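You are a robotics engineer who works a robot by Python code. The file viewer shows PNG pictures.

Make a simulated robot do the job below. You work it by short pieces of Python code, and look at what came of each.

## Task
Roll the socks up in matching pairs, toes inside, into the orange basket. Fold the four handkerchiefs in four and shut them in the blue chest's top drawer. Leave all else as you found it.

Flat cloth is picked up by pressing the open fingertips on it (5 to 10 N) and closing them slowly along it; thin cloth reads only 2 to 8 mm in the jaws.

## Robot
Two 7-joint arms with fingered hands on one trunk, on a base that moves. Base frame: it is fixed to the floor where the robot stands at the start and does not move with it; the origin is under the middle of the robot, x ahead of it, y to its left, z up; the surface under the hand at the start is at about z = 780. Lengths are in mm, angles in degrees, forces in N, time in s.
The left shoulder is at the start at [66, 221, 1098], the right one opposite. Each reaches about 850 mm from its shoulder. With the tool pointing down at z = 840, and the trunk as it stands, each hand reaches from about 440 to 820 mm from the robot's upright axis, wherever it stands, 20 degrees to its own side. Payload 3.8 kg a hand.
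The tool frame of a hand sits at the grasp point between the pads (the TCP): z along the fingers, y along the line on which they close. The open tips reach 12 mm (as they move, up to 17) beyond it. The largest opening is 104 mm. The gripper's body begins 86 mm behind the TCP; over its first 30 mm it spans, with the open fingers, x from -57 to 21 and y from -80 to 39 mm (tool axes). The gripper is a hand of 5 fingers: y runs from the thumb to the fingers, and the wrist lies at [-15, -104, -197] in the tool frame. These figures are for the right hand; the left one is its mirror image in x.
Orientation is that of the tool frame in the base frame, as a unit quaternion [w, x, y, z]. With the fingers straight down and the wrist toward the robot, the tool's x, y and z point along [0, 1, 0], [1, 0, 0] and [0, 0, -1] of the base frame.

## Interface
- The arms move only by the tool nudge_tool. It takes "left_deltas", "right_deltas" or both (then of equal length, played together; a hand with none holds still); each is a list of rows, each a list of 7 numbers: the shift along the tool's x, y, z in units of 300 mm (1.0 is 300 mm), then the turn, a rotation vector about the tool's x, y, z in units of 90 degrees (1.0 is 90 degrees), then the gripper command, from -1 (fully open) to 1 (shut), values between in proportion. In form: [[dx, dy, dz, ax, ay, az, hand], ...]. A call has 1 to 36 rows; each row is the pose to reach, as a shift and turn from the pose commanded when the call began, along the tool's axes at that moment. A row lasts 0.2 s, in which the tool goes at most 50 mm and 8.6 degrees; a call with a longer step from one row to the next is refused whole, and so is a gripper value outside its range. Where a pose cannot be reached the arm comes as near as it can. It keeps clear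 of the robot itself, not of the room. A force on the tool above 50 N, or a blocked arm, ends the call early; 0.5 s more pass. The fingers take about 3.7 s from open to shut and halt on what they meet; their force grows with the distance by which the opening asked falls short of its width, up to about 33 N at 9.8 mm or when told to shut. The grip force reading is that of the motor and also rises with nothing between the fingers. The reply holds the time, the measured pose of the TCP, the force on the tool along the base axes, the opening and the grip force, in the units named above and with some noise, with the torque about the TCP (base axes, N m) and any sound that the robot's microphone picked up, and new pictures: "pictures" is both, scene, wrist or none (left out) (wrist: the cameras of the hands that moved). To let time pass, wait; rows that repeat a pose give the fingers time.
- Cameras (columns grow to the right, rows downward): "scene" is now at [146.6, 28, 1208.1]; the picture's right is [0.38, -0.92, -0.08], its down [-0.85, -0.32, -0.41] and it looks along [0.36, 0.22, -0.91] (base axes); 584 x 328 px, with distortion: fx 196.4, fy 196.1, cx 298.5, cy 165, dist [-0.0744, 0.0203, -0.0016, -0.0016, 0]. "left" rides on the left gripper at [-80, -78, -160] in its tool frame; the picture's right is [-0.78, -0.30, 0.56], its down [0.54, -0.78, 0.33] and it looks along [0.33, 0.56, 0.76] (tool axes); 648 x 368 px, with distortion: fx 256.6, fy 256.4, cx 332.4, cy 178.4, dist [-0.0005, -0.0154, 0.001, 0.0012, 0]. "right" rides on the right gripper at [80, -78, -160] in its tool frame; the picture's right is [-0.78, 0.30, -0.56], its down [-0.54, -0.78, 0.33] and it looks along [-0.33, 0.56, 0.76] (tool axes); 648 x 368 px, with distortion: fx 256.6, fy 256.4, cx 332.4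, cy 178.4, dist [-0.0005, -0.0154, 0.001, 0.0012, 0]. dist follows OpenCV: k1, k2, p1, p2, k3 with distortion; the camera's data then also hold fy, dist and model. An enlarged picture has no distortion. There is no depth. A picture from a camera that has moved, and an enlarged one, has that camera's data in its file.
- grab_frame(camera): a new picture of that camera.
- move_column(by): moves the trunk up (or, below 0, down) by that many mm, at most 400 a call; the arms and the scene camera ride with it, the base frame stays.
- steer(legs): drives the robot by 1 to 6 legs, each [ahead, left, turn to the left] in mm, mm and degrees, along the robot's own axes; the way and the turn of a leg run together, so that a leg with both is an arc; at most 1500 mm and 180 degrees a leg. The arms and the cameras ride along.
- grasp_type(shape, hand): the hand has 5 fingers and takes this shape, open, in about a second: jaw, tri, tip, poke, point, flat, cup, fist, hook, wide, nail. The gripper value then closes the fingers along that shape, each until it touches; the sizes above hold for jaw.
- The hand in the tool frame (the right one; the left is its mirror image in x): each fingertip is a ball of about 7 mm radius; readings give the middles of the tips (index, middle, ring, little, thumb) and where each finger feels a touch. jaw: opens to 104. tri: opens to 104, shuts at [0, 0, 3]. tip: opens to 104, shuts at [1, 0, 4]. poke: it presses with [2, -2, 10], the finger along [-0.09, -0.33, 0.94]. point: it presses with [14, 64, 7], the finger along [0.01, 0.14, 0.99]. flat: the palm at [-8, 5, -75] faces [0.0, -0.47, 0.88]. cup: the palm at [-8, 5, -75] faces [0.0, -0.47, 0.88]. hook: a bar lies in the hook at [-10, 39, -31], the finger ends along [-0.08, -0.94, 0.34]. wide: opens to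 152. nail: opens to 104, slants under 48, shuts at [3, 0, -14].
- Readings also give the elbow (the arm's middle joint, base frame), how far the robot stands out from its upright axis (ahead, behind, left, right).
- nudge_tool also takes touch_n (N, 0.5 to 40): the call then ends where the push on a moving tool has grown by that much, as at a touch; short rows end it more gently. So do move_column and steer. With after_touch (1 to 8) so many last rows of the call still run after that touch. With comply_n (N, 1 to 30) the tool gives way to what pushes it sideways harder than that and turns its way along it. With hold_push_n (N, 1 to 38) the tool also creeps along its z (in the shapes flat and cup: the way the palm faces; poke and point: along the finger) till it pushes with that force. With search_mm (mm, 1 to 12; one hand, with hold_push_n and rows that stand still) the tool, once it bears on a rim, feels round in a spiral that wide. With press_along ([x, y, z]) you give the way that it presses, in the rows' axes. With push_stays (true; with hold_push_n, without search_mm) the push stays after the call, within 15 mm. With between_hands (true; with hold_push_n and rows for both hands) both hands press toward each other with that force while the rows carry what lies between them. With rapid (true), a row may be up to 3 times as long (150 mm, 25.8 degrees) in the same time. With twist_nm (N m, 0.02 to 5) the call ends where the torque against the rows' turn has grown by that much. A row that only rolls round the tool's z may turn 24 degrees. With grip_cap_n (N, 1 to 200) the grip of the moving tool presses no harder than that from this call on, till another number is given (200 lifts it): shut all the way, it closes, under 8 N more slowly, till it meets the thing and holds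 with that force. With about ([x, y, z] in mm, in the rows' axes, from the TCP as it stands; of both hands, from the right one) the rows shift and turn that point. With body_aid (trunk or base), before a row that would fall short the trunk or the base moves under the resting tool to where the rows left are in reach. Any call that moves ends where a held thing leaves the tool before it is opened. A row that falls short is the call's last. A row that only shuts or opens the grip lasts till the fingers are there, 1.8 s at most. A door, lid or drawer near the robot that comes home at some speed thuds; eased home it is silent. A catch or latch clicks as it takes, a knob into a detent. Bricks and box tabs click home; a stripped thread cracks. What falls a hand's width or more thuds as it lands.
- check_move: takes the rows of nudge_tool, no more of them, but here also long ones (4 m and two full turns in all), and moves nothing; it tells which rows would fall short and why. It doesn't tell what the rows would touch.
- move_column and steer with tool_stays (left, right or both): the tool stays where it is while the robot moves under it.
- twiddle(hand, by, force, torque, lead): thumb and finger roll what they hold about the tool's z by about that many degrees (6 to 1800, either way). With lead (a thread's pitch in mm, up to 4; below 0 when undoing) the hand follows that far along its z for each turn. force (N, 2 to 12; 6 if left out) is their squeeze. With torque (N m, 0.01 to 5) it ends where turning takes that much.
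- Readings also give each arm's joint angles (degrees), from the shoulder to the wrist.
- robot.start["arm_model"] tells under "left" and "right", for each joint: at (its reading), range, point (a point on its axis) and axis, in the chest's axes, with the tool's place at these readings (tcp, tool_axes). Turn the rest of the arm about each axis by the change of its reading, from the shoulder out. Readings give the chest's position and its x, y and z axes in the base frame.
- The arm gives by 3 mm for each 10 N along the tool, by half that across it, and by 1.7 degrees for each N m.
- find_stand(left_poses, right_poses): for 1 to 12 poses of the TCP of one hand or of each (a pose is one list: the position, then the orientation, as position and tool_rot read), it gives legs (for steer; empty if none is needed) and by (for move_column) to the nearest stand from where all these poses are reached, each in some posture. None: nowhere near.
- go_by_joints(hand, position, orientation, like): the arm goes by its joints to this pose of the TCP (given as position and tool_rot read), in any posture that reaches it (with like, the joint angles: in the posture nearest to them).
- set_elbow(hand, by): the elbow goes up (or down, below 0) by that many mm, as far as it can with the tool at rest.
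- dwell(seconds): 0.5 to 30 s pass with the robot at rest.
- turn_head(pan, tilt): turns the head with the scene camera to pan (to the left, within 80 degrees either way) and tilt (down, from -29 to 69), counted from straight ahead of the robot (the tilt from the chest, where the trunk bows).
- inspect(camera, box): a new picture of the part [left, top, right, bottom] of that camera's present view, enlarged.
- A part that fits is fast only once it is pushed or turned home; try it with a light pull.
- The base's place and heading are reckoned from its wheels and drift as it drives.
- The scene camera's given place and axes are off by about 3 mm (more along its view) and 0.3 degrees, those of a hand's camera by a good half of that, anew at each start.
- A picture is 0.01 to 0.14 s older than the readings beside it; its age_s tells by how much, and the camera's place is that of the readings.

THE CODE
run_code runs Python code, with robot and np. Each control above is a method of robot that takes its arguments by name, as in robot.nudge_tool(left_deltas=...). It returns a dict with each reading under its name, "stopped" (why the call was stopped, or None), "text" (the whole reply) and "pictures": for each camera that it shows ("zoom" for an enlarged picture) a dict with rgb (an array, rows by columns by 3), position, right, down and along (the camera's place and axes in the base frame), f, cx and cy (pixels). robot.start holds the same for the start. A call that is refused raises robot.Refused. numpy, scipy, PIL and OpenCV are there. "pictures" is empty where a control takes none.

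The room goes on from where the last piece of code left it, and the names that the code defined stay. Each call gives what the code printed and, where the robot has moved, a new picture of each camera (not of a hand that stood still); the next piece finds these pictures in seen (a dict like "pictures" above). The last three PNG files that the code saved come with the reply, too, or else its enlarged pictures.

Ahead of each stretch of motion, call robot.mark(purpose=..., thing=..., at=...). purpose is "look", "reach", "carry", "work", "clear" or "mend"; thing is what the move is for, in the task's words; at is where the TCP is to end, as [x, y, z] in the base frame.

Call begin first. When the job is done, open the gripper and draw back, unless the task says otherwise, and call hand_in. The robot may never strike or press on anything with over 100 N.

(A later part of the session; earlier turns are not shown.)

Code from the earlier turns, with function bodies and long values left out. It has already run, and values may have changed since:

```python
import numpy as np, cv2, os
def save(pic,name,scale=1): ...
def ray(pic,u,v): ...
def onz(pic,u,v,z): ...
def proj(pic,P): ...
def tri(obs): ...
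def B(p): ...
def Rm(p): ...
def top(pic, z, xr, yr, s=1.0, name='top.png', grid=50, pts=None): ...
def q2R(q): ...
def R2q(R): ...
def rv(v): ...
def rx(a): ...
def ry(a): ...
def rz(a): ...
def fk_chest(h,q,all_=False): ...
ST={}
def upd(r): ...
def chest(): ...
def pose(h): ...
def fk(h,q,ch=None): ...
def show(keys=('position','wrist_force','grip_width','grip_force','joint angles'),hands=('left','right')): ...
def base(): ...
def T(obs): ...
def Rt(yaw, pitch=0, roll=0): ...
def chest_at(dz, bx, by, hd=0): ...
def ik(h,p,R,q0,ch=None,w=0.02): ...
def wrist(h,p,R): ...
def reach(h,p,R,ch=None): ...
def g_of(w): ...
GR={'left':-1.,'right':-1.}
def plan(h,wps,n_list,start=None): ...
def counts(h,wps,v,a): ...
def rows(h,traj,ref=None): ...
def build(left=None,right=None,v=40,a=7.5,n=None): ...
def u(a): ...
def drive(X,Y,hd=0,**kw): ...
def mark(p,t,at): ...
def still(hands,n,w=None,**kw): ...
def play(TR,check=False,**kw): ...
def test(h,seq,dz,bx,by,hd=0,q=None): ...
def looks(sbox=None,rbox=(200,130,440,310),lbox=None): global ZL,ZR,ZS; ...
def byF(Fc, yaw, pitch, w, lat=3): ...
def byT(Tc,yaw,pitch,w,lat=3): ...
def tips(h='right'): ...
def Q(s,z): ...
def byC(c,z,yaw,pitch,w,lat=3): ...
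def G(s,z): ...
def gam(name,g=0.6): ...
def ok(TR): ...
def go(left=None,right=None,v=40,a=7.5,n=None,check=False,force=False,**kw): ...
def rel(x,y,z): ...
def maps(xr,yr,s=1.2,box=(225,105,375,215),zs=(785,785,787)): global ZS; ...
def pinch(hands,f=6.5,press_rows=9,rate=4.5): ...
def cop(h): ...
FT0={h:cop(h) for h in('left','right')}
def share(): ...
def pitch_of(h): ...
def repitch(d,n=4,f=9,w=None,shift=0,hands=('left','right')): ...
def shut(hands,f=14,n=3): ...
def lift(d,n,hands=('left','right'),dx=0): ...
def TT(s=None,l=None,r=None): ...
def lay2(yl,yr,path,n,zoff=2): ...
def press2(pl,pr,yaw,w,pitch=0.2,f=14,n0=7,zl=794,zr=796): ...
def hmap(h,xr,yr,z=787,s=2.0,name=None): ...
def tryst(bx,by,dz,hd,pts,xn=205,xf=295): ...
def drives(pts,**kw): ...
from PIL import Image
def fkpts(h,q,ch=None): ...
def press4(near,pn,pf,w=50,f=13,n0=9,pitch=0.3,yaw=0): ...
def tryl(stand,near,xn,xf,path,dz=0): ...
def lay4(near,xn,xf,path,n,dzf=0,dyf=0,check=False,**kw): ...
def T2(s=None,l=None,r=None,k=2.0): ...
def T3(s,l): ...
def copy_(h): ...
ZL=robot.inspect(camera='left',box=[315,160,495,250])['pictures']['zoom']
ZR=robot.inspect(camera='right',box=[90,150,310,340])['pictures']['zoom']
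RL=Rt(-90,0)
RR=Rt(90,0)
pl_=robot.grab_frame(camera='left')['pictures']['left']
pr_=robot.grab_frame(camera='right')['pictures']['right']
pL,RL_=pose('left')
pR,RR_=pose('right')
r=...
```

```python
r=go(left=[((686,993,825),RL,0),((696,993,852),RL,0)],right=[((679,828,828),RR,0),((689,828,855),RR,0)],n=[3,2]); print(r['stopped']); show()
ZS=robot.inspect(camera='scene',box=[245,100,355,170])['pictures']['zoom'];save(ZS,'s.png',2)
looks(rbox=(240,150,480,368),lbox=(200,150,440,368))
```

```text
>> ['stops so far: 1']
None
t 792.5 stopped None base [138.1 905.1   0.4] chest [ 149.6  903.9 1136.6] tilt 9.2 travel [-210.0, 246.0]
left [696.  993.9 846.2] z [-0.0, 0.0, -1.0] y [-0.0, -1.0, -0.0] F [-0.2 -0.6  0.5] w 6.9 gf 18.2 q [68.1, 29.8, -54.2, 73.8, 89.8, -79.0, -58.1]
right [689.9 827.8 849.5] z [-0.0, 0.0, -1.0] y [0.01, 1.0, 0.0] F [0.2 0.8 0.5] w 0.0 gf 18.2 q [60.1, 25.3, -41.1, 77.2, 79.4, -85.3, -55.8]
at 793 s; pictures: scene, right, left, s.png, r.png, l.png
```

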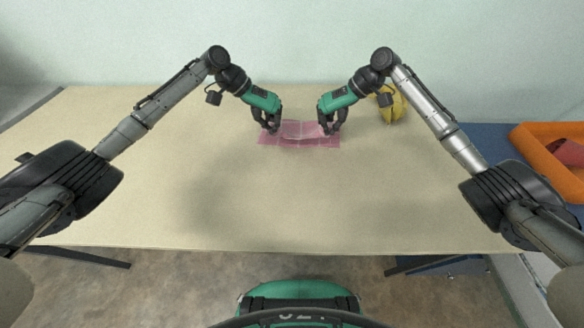

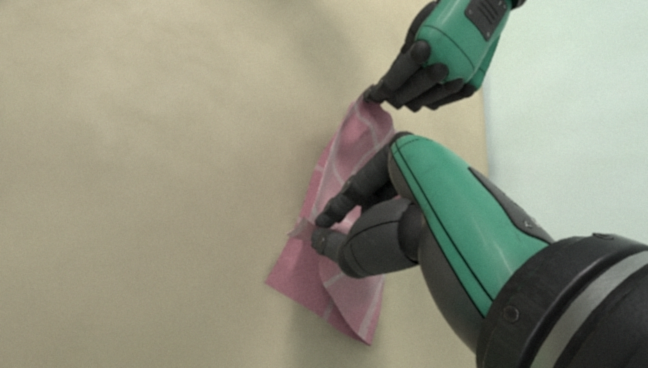

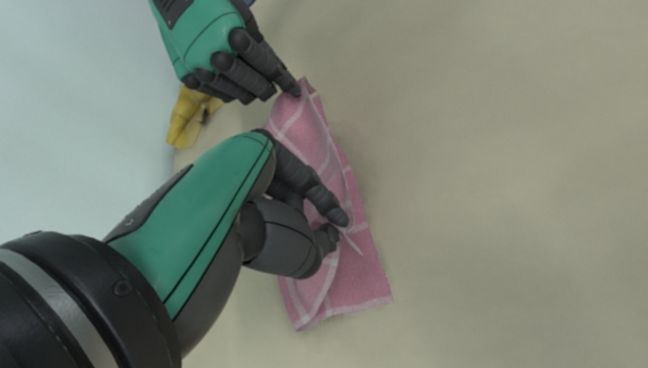

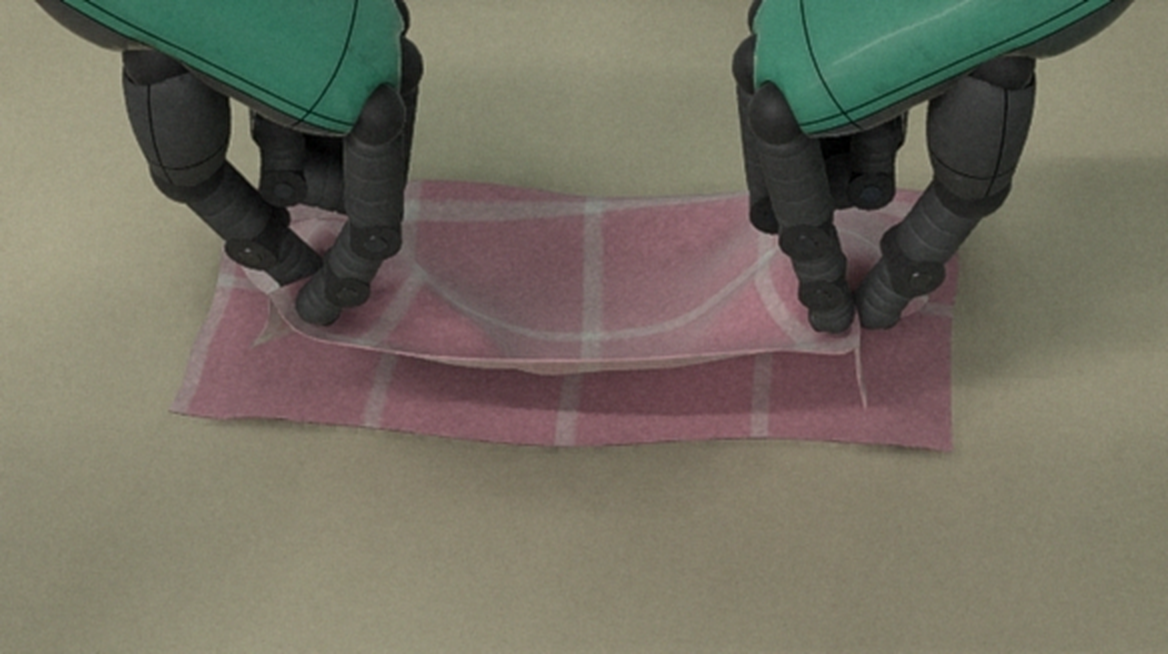

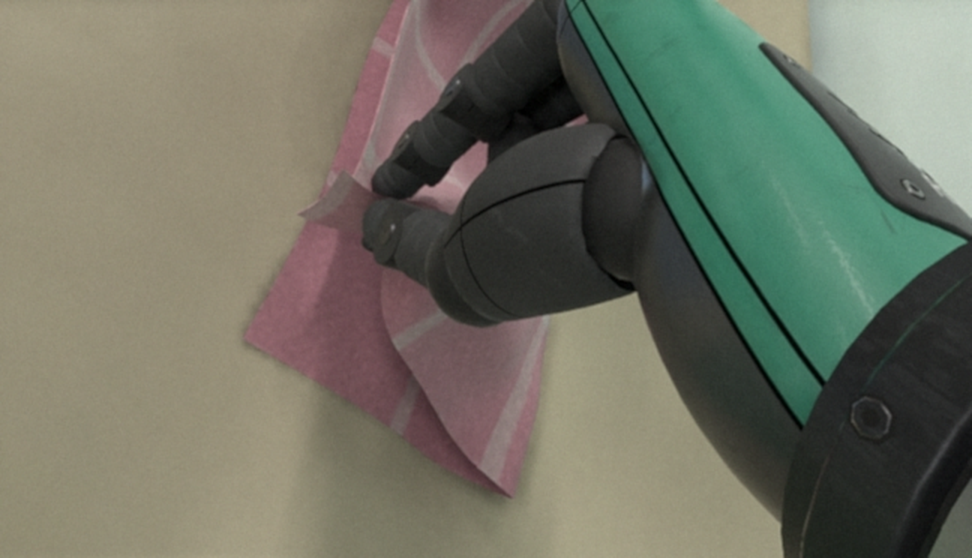

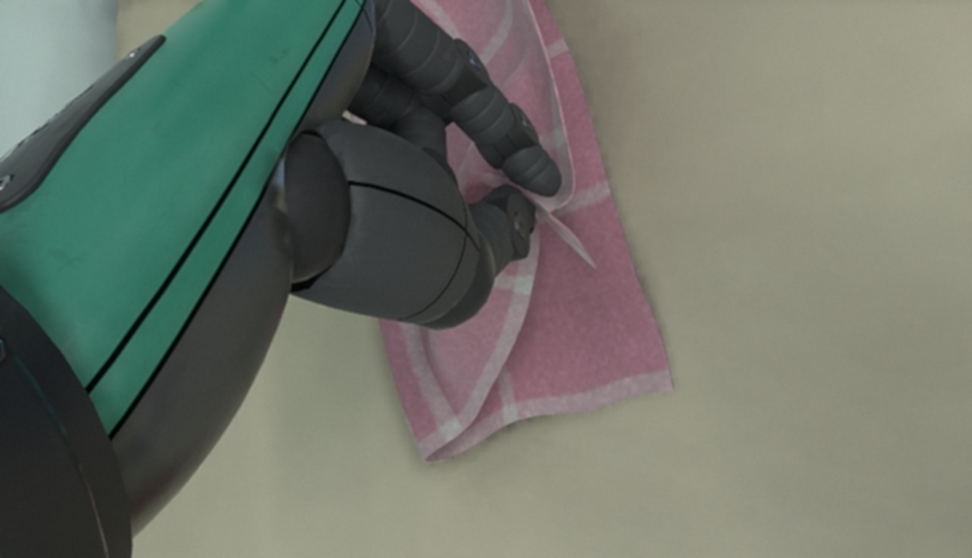

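```python
r=go(left=[((725,994,884),RL,0),((770,994,888),Rt(-88,0),0)],right=[((718,827,887),RR,0),((763,827,891),Rt(88,0),0)],n=[3,3]); print(r['stopped']); show()
ZS=robot.inspect(camera='scene',box=[245,90,355,160])['pictures']['zoom'];save(ZS,'s.png',2)
looks(rbox=(170,150,410,368),lbox=(270,150,510,368))
```

```text
>> ['stops so far: 1']
None
t 795.1 stopped None base [138.2 905.1   0.5] chest [ 150.   903.9 1136.6] tilt 9.2 travel [-210.0, 246.0]
left [769.7 994.2 887.8] z [-0.0, -0.0, -1.0] y [0.03, -1.0, 0.0] F [-0.1 -0.8  0.2] w 6.9 gf 17.9 q [80.7, 16.4, -53.0, 45.2, 89.2, -83.6, -67.6]
right [763.2 827.5 890.5] z [-0.0, 0.0, -1.0] y [0.03, 1.0, 0.0] F [0.1 1.2 0.1] w 0.0 gf 17.7 q [75.5, 14.5, -41.4, 49.8, 78.4, -88.0, -65.0]
at 796 s; pictures: scene, right, left, s.png, r.png, l.png
```

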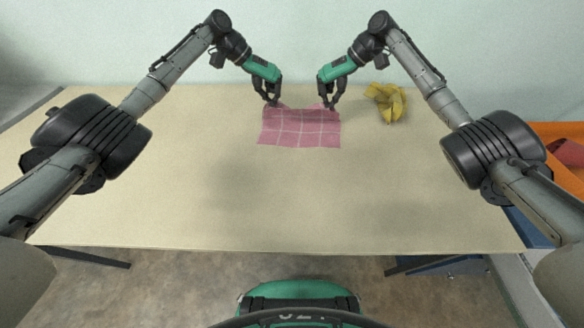

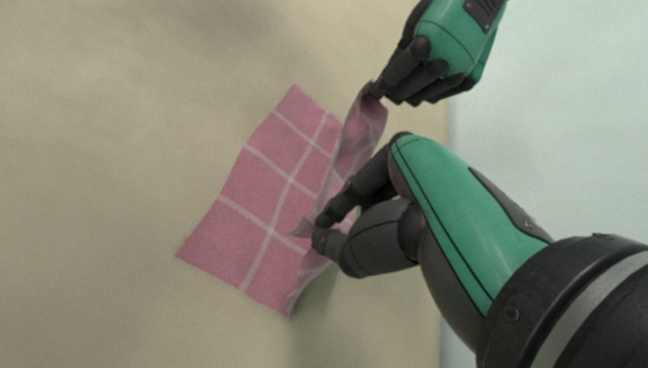

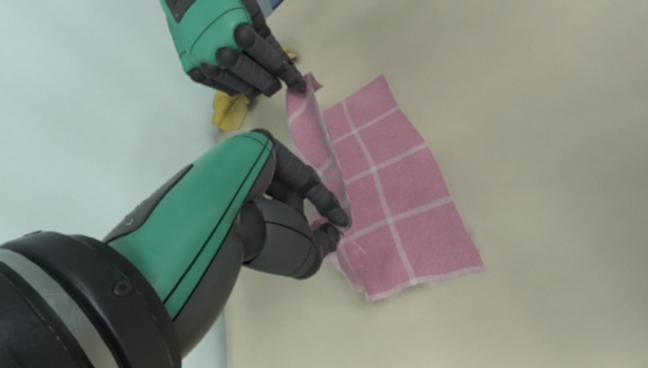

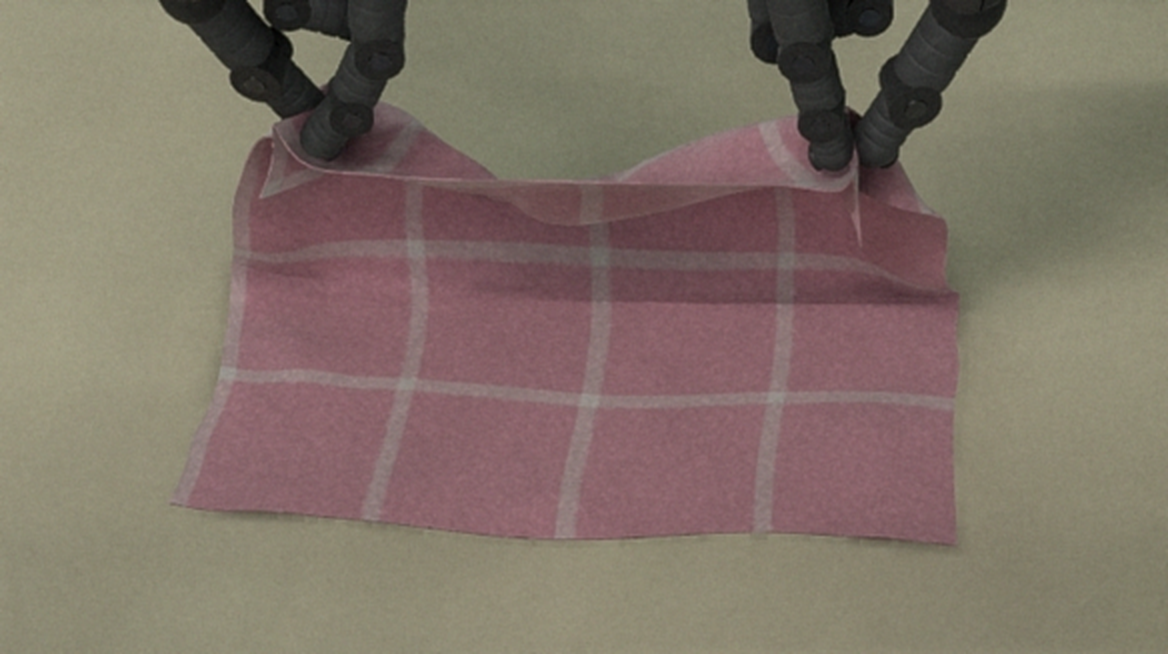

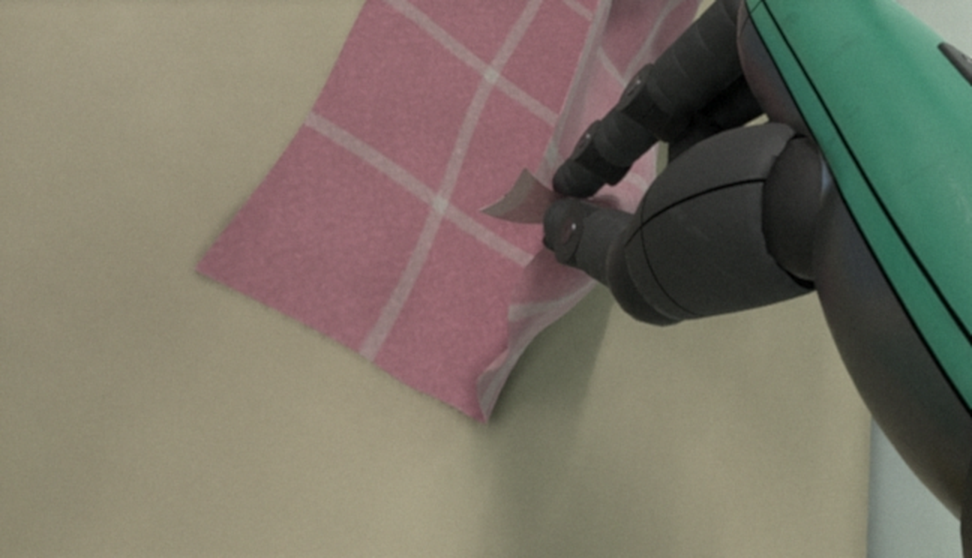

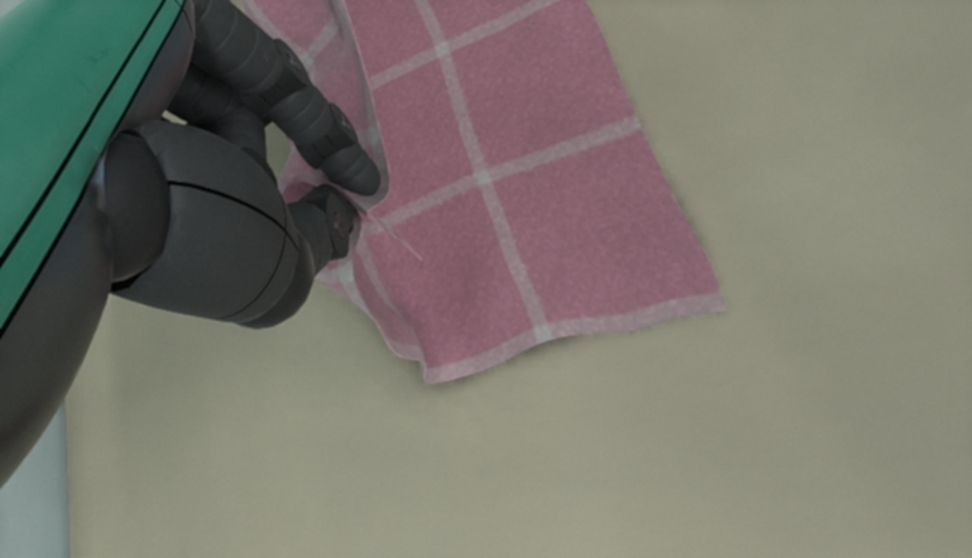

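```python
def RH(h,yw,lean):
    # hands facing each other; lean: wrist toward the robot
    return ry(-lean)@Rt(-yw if h=='left' else yw,0)
print(RH('left',60,25)[:,2])
q={h:ST[h+'_joint angles'] for h in ('left','right')}
PATH=[(800,897,80,8),(835,895,70,16),(885,865,62,26),(912,838,58,30)]
for (x,z,yw,ln) in PATH:
    s='%d %d'%(x,z)
    for h,y in (('left',994),('right',827)):
        P=np.array([x,y,z],float);R_=RH(h,yw,ln);A=ik(h,P,R_,q[h]);q[h]=A[0]
        cam=P+R_@np.array([-80 if h=='left' else 80,-78,-160])
        s+=' | reach %d e%.1f %s cam %s'%(reach(h,P,R_),A[1],np.round(A[0]).astype(int).tolist(),cam.round())
    print(s)
top(ZS,784,(660,860),(740,1080),3,'a.png',20)
```

```text
[ 0.4  0.  -0.9]
800 897 | reach 583 e0.0 [79, 19, -52, 52, 85, -74, -62] cam [ 686. 1057. 1043.] | reach 580 e0.0 [74, 16, -41, 53, 74, -78, -61] cam [ 686.  764. 1043.]
835 895 | reach 575 e0.0 [76, 21, -52, 56, 79, -61, -55] cam [ 693. 1040. 1021.] | reach 572 e0.0 [71, 17, -40, 57, 68, -66, -55] cam [ 693.  781. 1021.]
885 865 | reach 589 e0.0 [73, 17, -52, 49, 75, -45, -58] cam [ 718. 1025.  962.] | reach 586 e0.0 [69, 14, -40, 50, 64, -49, -58] cam [718. 796. 962.]
912 838 | reach 607 e0.0 [73, 11, -49, 37, 78, -36, -67] cam [ 737. 1018.  922.] | reach 604 e0.0 [69, 9, -38, 39, 66, -39, -66] cam [737. 803. 922.]
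at 796 s; pictures: a.png
```

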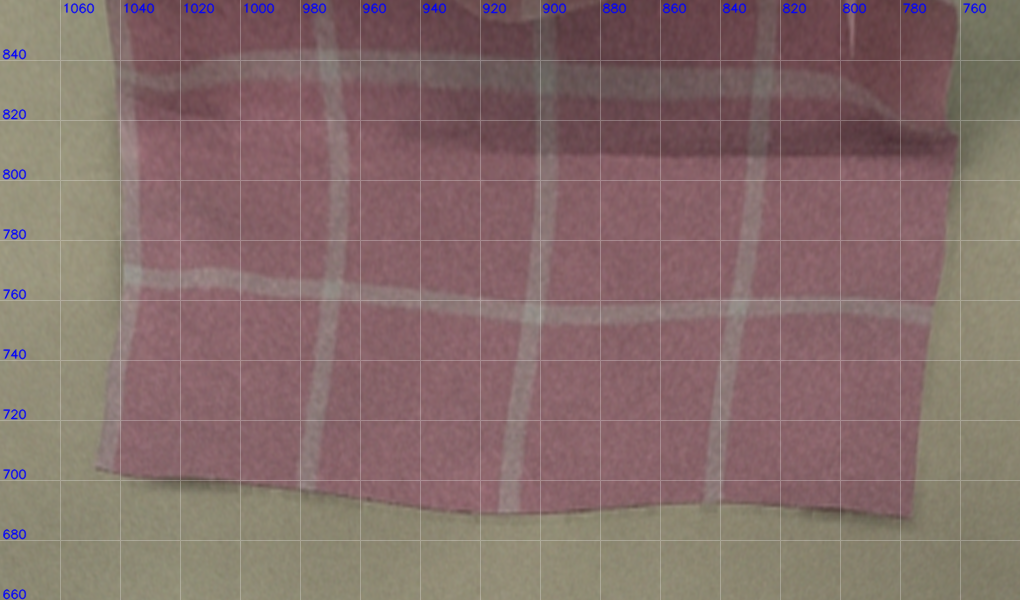

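```python
def both(path,n,yl=994,yr=827,dxr=-7,**kw):
    return go(left=[((x,yl,z),RH('left',yw,ln),0) for x,z,yw,ln in path],right=[((x+dxr,yr,z+2.5),RH('right',yw,ln),0) for x,z,yw,ln in path],n=n,**kw)
r=both([(835,892,72,14),(885,860,64,24),(905,835,60,28)],[4,4,2]); print(r['stopped']); show()
ZS=robot.inspect(camera='scene',box=[245,85,355,155])['pictures']['zoom'];save(ZS,'s.png',2)
looks(rbox=(100,100,410,368),lbox=(270,100,580,368))
```

```text
>> ['stops so far: 1']
None
t 801.6 stopped None base [138.2 905.1   0.5] chest [ 149.4  903.9 1136.7] tilt 9.2 travel [-210.0, 246.0]
left [905.3 995.1 834.7] z [0.47, 0.0, -0.88] y [0.45, -0.87, 0.23] F [-0.4 -2.   0.5] w 6.8 gf 18.2 q [73.9, 11.4, -50.7, 36.1, 79.3, -38.7, -67.4]
right [897.4 826.6 837.9] z [0.47, -0.0, -0.88] y [0.44, 0.87, 0.23] F [-0.   2.7  0.4] w 0.0 gf 17.6 q [67.7, 10.8, -38.2, 44.2, 64.0, -42.9, -62.5]
at 802 s; pictures: scene, right, left, s.png, r.png, l.png
```

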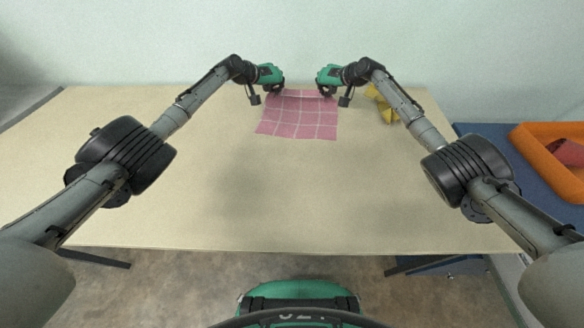

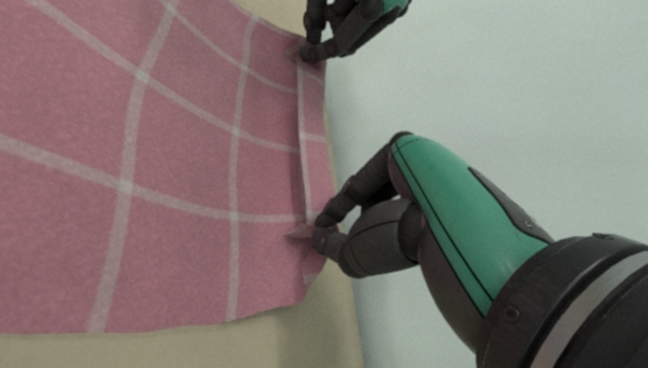

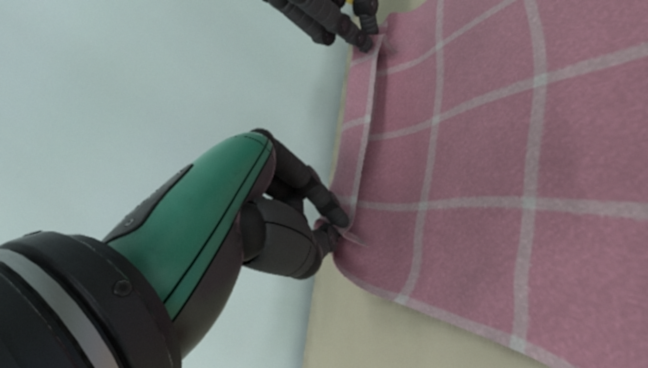

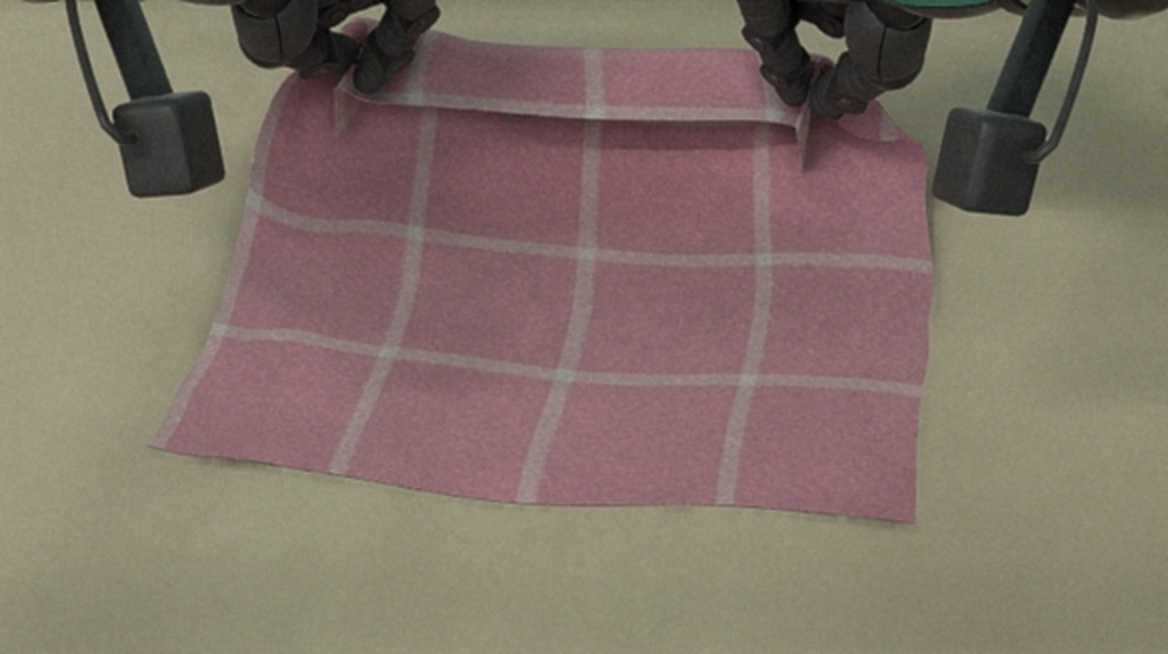

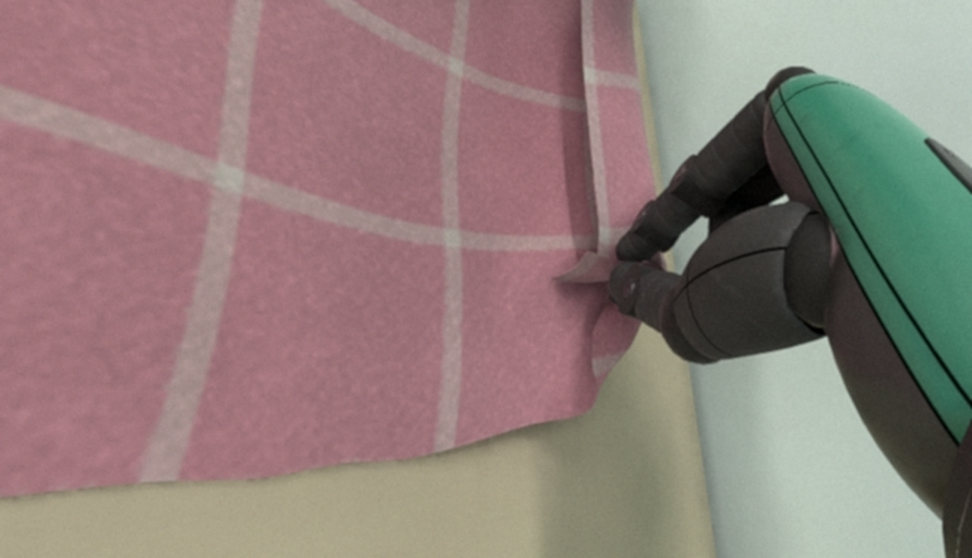

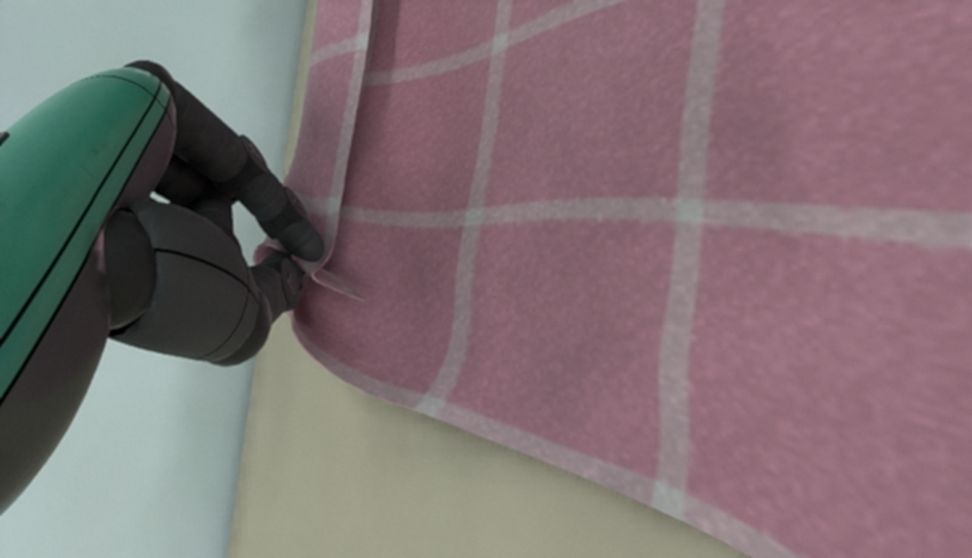

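```python
top(ZS,783,(700,960),(740,1080),3,'a.png',20)
for nm,(u_,v_) in dict(L=(148,446),q1=(340,472),mid=(527,503),q3=(725,505),R=(915,522)).items(): print(nm,Rm(onz(ZS,u_/2,v_/2,783)))
```

```text
L [ 755.3 1063.7  783. ]
q1 [742.7 992.2 783. ]
mid [728. 924. 783.]
q3 [727.6 853.3 783. ]
R [720.  786.3 783. ]
at 802 s; pictures: a.png
```

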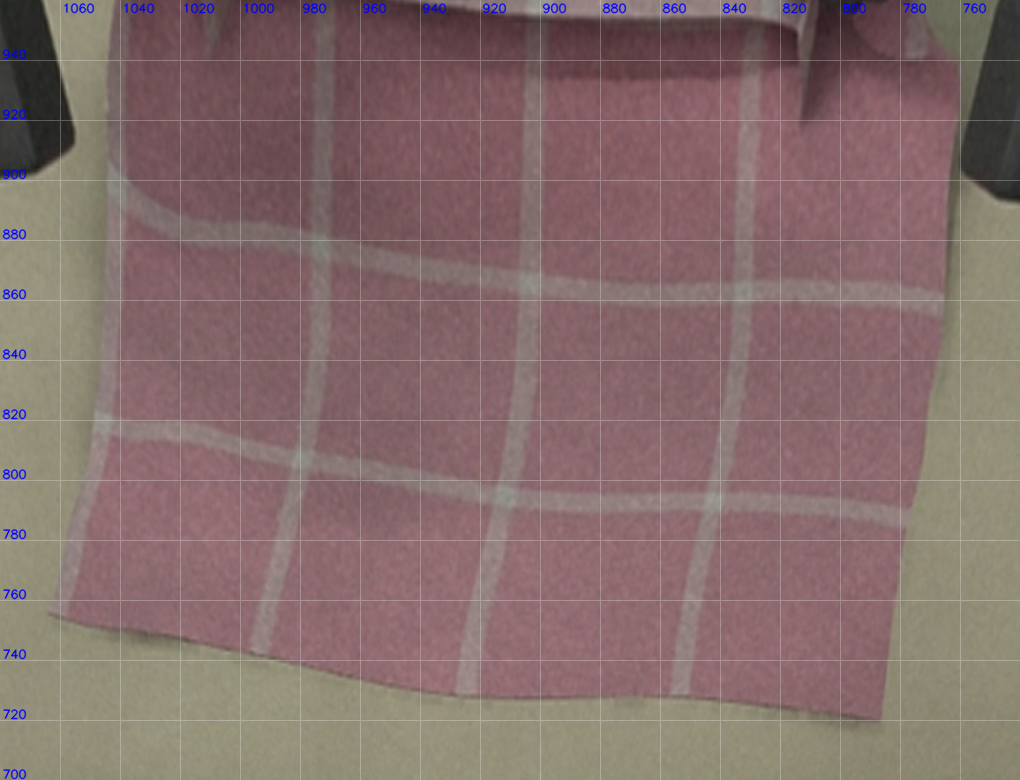

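```python
mark('work','pink handkerchief',(763,1003,800))
def RH2(h,yw,ln,pt=0,rot=-7): return rz(rot)@ry(-ln)@Rt(-yw if h=='left' else yw,pt)
L=[((885,997,880),RH2('left',64,22,0,-2),0),((842,1000,886),RH2('left',72,12,3,-4),0),((800,1002,858),RH2('left',80,6,6,-6),0),((772,1003,830),RH2('left',83,3,10,-7),0)]
Rr=[((872,831,882),RH2('right',64,22,0,-2),0),((825,835,888),RH2('right',72,12,3,-4),0),((780,838,860),RH2('right',80,6,6,-6),0),((751,840,832),RH2('right',83,3,10,-7),0)]
r=go(left=L,right=Rr,n=[3,3,3,3]); print(r['stopped']); show()
ZS=robot.inspect(camera='scene',box=[240,90,350,160])['pictures']['zoom'];save(ZS,'s.png',2)
looks(rbox=(220,150,420,368),lbox=(260,150,460,368))
```

```text
>> ['stops so far: 1']
None
t 805.1 stopped None base [138.2 905.1   0.5] chest [ 149.5  904.  1137. ] tilt 9.1 travel [-210.0, 246.0]
left [ 771.9 1003.5  830.2] z [0.05, 0.17, -0.98] y [0.01, -0.99, -0.17] F [ 0.1 -0.8  0.6] w 5.0 gf 17.7 q [79.0, 14.9, -59.6, 44.2, 82.9, -79.2, -69.6]
right [751.6 840.1 831.3] z [0.01, -0.18, -0.98] y [0.26, 0.95, -0.17] F [0.7 1.4 0.6] w 0.0 gf 18.2 q [68.0, 16.6, -47.5, 63.0, 65.1, -79.4, -45.1]
at 805 s; pictures: scene, right, left, s.png, r.png, l.png
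```

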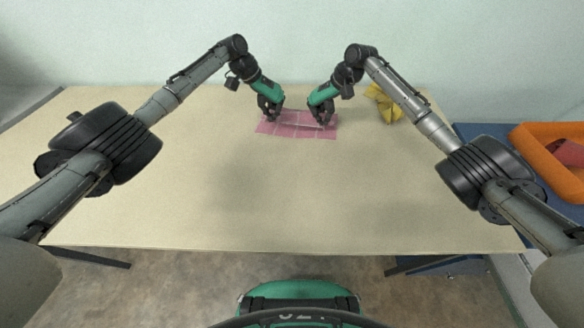

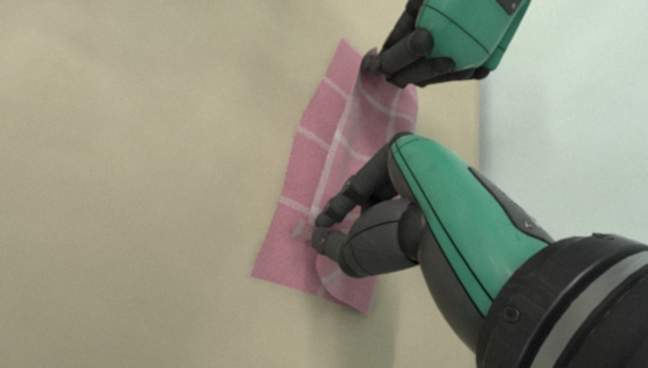

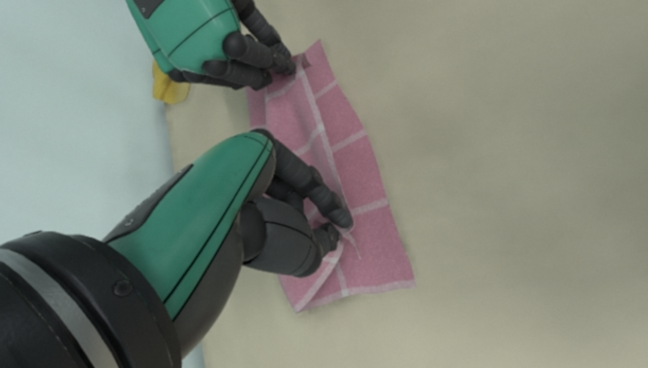

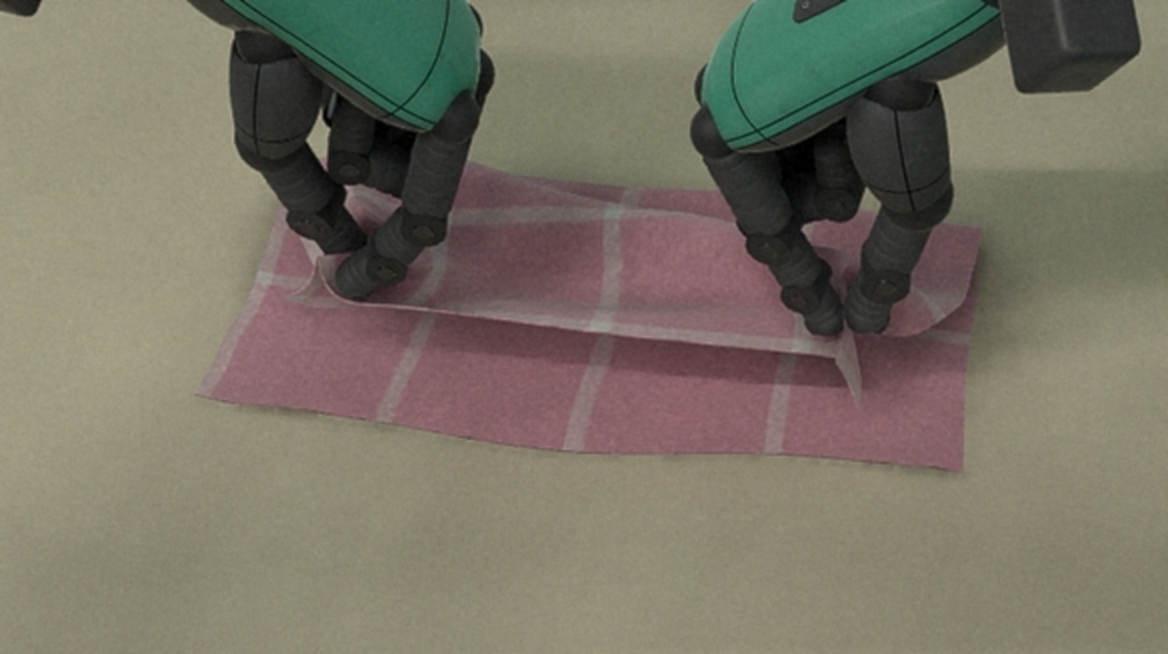

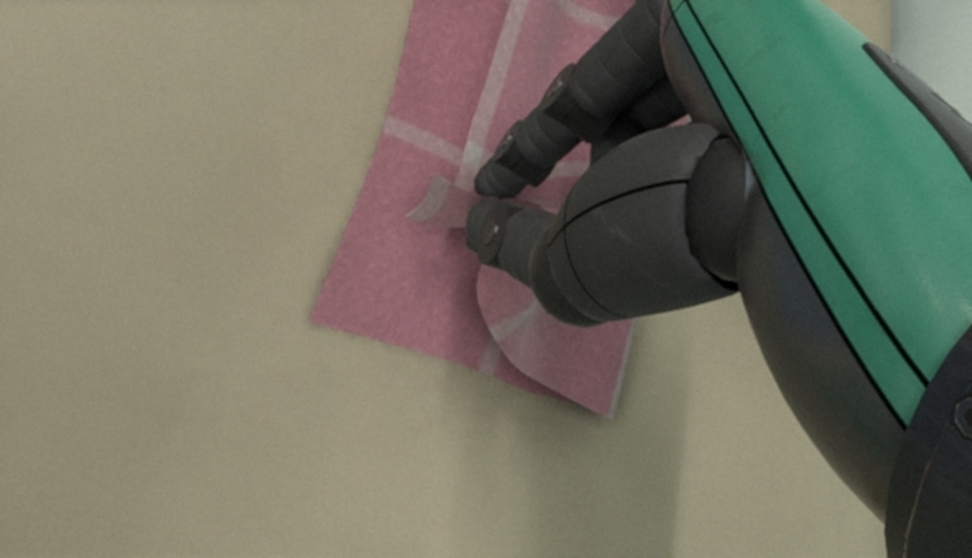

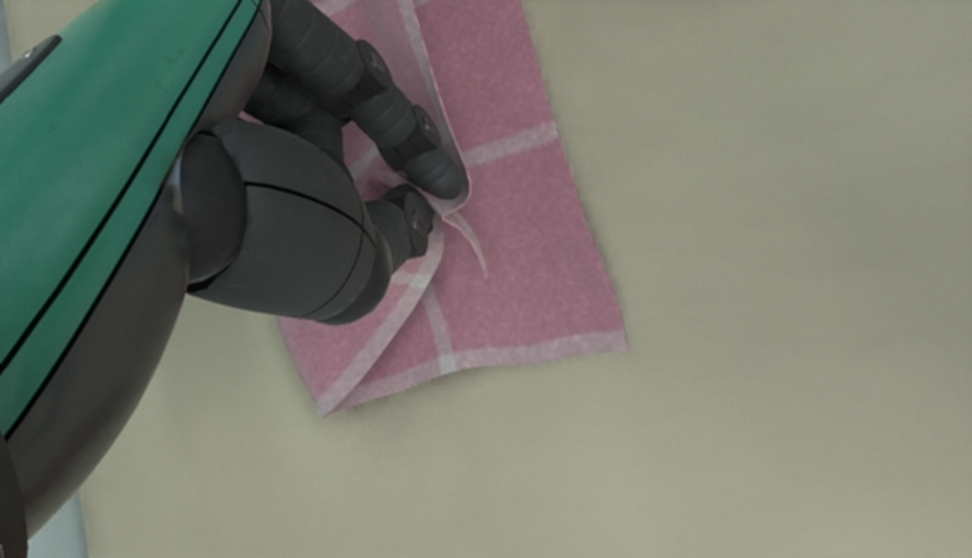

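```python
for nm,(u_,v_) in dict(L=(195,395),q1=(385,421),mid=(572,451),q3=(774,452),R=(963,471),foldR=(982,229)).items(): print(nm,Rm(onz(ZS,u_/2,v_/2,783)))
print('flapL',T([(ZS,285/2,298/2),(ZL,487/1.5,277/1.5)]),'flapR',T([(ZS,860/2,407/2),(ZR,407/1.5,215/1.5)]))
print('hemL',T([(ZS,320/2,257/2),(ZL,445/1.5,215/1.5)]),'hemR',T([(ZS,845/2,335/2),(ZR,440/1.5,177/1.5)]))
print('foldL',Rm(onz(ZL,322/1.5,416/1.5,786)),'foldR',Rm(onz(ZR,612/1.5,417/1.5,788)))
```

```text
L [ 758.1 1063.7  783. ]
q1 [745.5 993.  783. ]
mid [731.3 924.9 783. ]
q3 [731.4 852.7 783. ]
R [722.8 786.2 783. ]
foldR [853.2 765.2 783. ]
flapL (array([ 775.8, 1028.4,  813.8]), [0.2, 0.2]) flapR (array([733.9, 826.9, 805. ]), [2.9, 2.9])
hemL (array([ 767.2, 1011.8,  839.5]), [0.7, 0.7]) hemR (array([722.6, 835.9, 848.2]), [1.4, 1.4])
foldL [ 879.4 1041.3  786. ] foldR [846.2 774.7 788. ]
at 805 s; pictures: none, as the robot has not moved
```

```python
L=[((768,1002,812),RH2('left',83,0,9),0),((766,1000,800),RH2('left',83,0,3),0)]
Rr=[((748,841,815),RH2('right',90,0,9),0),((747,844,802.5),RH2('right',92,0,3),0)]
r=go(left=L,right=Rr,n=[2,2]); print(r['stopped']); show()
mark('clear','pink handkerchief',(760,1040,850))
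r=go(left=[((767,1014,801),RH2('left',83,0,1),36),((766,1022,835),RH2('left',83,0,0),40)],right=[((745,829,803.5),RH2('right',92,0,1),36),((742,820,838),RH2('right',92,0,0),40)],n=[8,3]); print(r['stopped']); show()
ZS=robot.inspect(camera='scene',box=[240,90,350,160])['pictures']['zoom'];save(ZS,'s.png',2)
looks(rbox=(220,150,420,368),lbox=(260,150,460,368))
```

```text
>> ['stops so far: 1']
None
t 806.4 stopped None base [138.2 905.1   0.5] chest [ 149.7  903.8 1137. ] tilt 9.2 travel [-210.0, 246.0]
left [767.  999.6 800.6] z [-0.0, 0.05, -1.0] y [-0.0, -1.0, -0.05] F [ 0.2 -0.4  0.7] w 5.0 gf 17.8 q [76.7, 12.1, -55.8, 35.2, 87.1, -78.7, -77.4]
right [747.2 843.3 802.8] z [-0.0, -0.05, -1.0] y [0.08, 1.0, -0.05] F [-0.1  0.9  0.8] w 0.0 gf 17.9 q [66.4, 14.4, -44.2, 53.9, 73.1, -79.2, -62.3]
  >> ['stops so far: 1']
None
t 809.1 stopped None base [138.1 905.1   0.5] chest [ 149.4  903.8 1137. ] tilt 9.1 travel [-210.0, 246.0]
left [ 765.3 1021.8  834.7] z [0.0, -0.0, -1.0] y [-0.0, -1.0, 0.0] F [-0.  -0.7  0.4] w 39.9 gf 0.0 q [76.5, 17.4, -52.3, 41.5, 89.2, -82.4, -76.3]
right [741.4 820.5 838.3] z [-0.01, 0.0, -1.0] y [0.08, 1.0, 0.0] F [-0.   0.9  0.4] w 41.2 gf 0.0 q [65.7, 18.9, -40.4, 60.0, 76.4, -83.2, -61.3]
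at 809 s; pictures: scene, right, left, s.png, r.png, l.png
```

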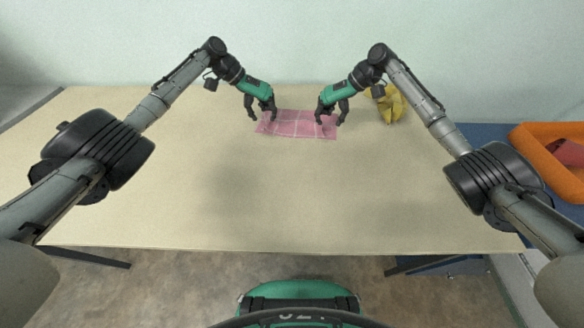

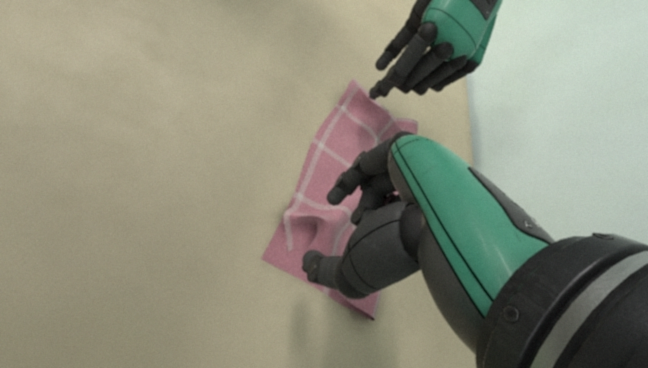

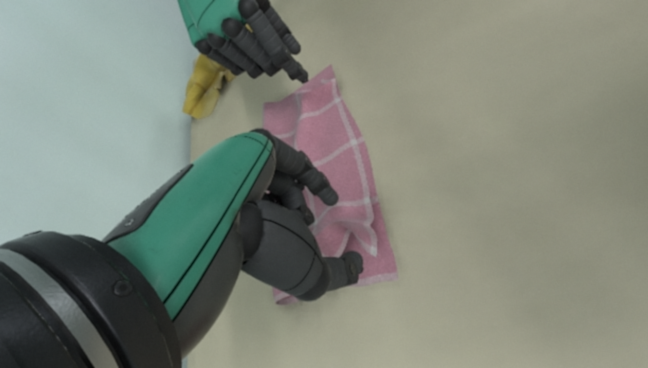

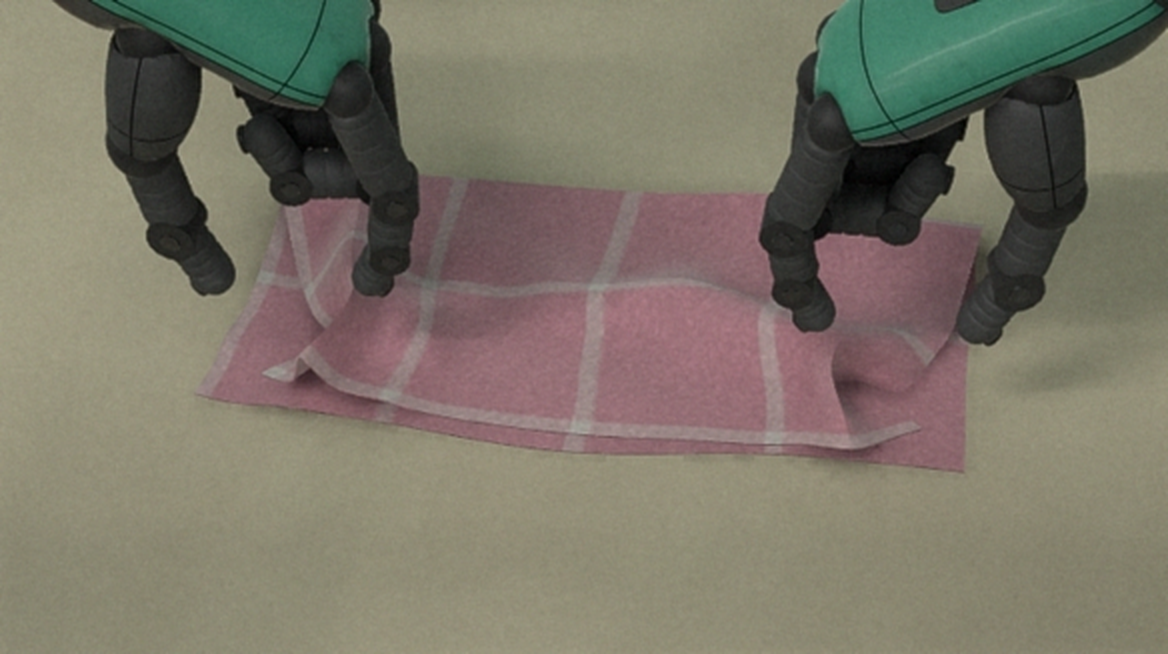

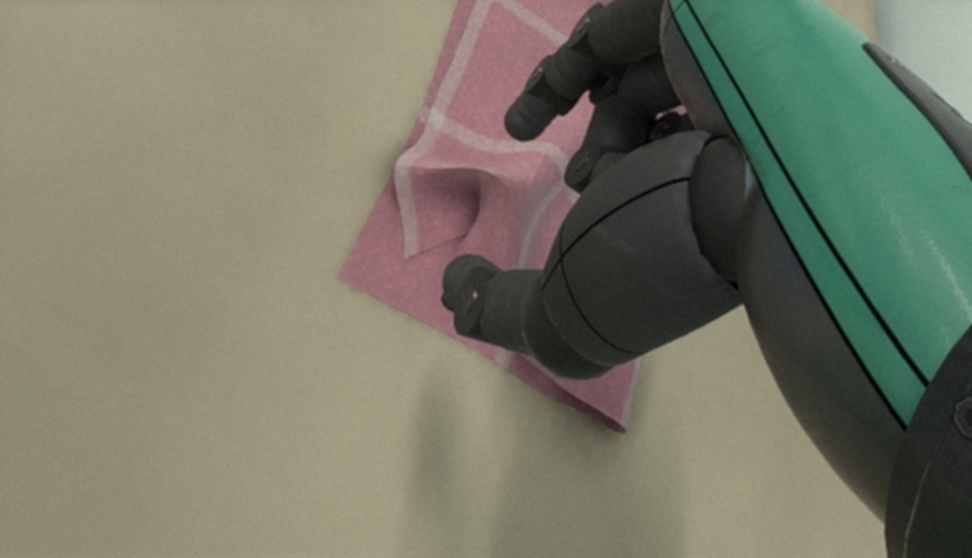

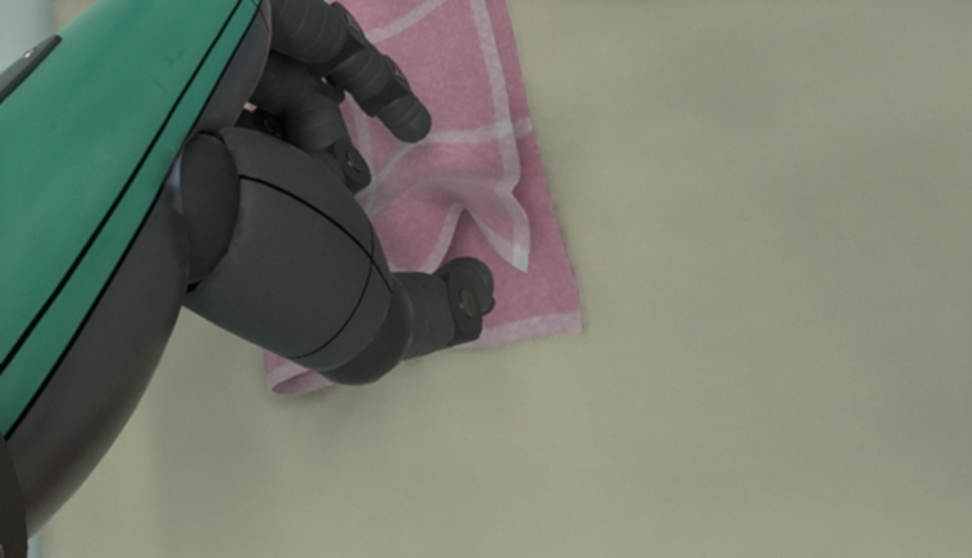

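```python
mark('work','pink handkerchief corners',(768,1090,800))
RLs=RH2('left',88,0,10);RRs=RH2('right',95,0,10)
OF={}
for h,R_ in(('left',RLs),('right',RRs)):
    p,R=pose(h);OF[h]=R_@((tips(h)[0]-p)@R)
a=lambda h,P:np.array(P,float)-OF[h]
r=go(left=[(a('left',(784,990,812)),RLs,None),(a('left',(784,991,795)),RLs,None),(a('left',(768,1066,794.5)),RLs,None),(a('left',(766,1078,820)),RLs,None)],
     right=[(a('right',(754,852,814)),RRs,None),(a('right',(754,851,796.5)),RRs,None),(a('right',(735,783,796)),RRs,None),(a('right',(733,771,822)),RRs,None)],n=[3,2,9,2]); print(r['stopped']); show()
ZS=robot.inspect(camera='scene',box=[240,90,350,160])['pictures']['zoom'];save(ZS,'s.png',2)
looks(rbox=(220,100,420,318),lbox=(260,100,460,318))
```

```text
CHECK: ['left hand would fall short: row 3, 4, 5, 6, 7 (row 3: the arm is stretched; short by 5.0 mm and 2.0 degrees; another posture of the arm reaches the last pose; with body_aid the robot looks for a place from which the rows are in reach)']
Traceback (most recent call last):
  File "code247", line 7, in <module>
    r=go(left=[(a('left',(784,990,812)),RLs,None),(a('left',(784,991,795)),RLs,None),(a('left',(768,1066,794.5)),RLs,None),(a('left',(766,1078,820)),RLs,None)],
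  File "code85", line 11, in go
    if not force and not ok(TR): raise RuntimeError('out of reach')
                                 ^^^^^^^^^^^^^^^^^^^^^^^^^^^^^^^^^^
RuntimeError: out of reach
at 809 s; pictures: scene
```

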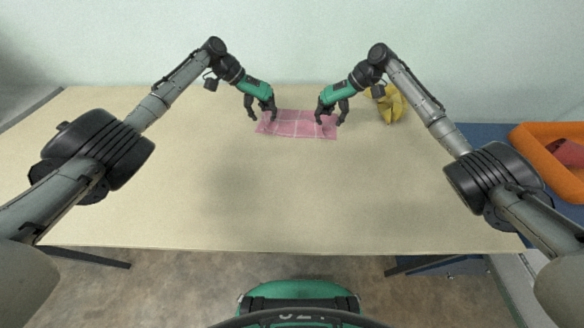

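```python
RLs=RH2('left',80,14,10);RRs=RH2('right',92,8,10)
for h,R_ in(('left',RLs),('right',RRs)):
    p,R=pose(h);OF[h]=R_@((tips(h)[0]-p)@R); print(OF[h],R_@((tips(h)[4]-p)@R))
r=go(left=[(a('left',(784,990,812)),RLs,None),(a('left',(784,991,795)),RLs,None),(a('left',(768,1066,794.5)),RLs,None),(a('left',(766,1078,820)),RLs,None)],
     right=[(a('right',(754,852,814)),RRs,None),(a('right',(754,851,796.5)),RRs,None),(a('right',(735,783,796)),RRs,None),(a('right',(733,771,822)),RRs,None)],n=[4,2,9,2]); print(r['stopped']); show()
ZS=robot.inspect(camera='scene',box=[240,90,350,160])['pictures']['zoom'];save(ZS,'s.png',2)
looks(rbox=(220,100,420,318),lbox=(260,100,460,318))
```

```text
[  3.7 -26.7  -7.1] [-1.3 28.   1. ]
[ 4.1 25.3 -8.1] [ -2.9 -28.    1.4]
  >> ['stops so far: 1']
None
t 812.9 stopped None base [138.1 905.1   0.4] chest [ 149.6  903.9 1136.3] tilt 9.2 travel [-210.0, 246.0]
left [ 762.  1105.1  826.6] z [0.23, 0.14, -0.96] y [0.09, -0.99, -0.13] F [ 0.2 -0.3  0.1] w 40.1 gf 0.2 q [68.1, 36.4, -53.5, 68.7, 82.8, -71.2, -70.3]
right [729.7 745.5 829.6] z [0.12, -0.19, -0.97] y [0.11, 0.98, -0.17] F [0.1 1.  0.5] w 41.6 gf 0.0 q [61.6, 31.5, -43.6, 76.0, 71.3, -81.5, -58.9]
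at 813 s; pictures: scene, right, left, s.png, r.png, l.png
```

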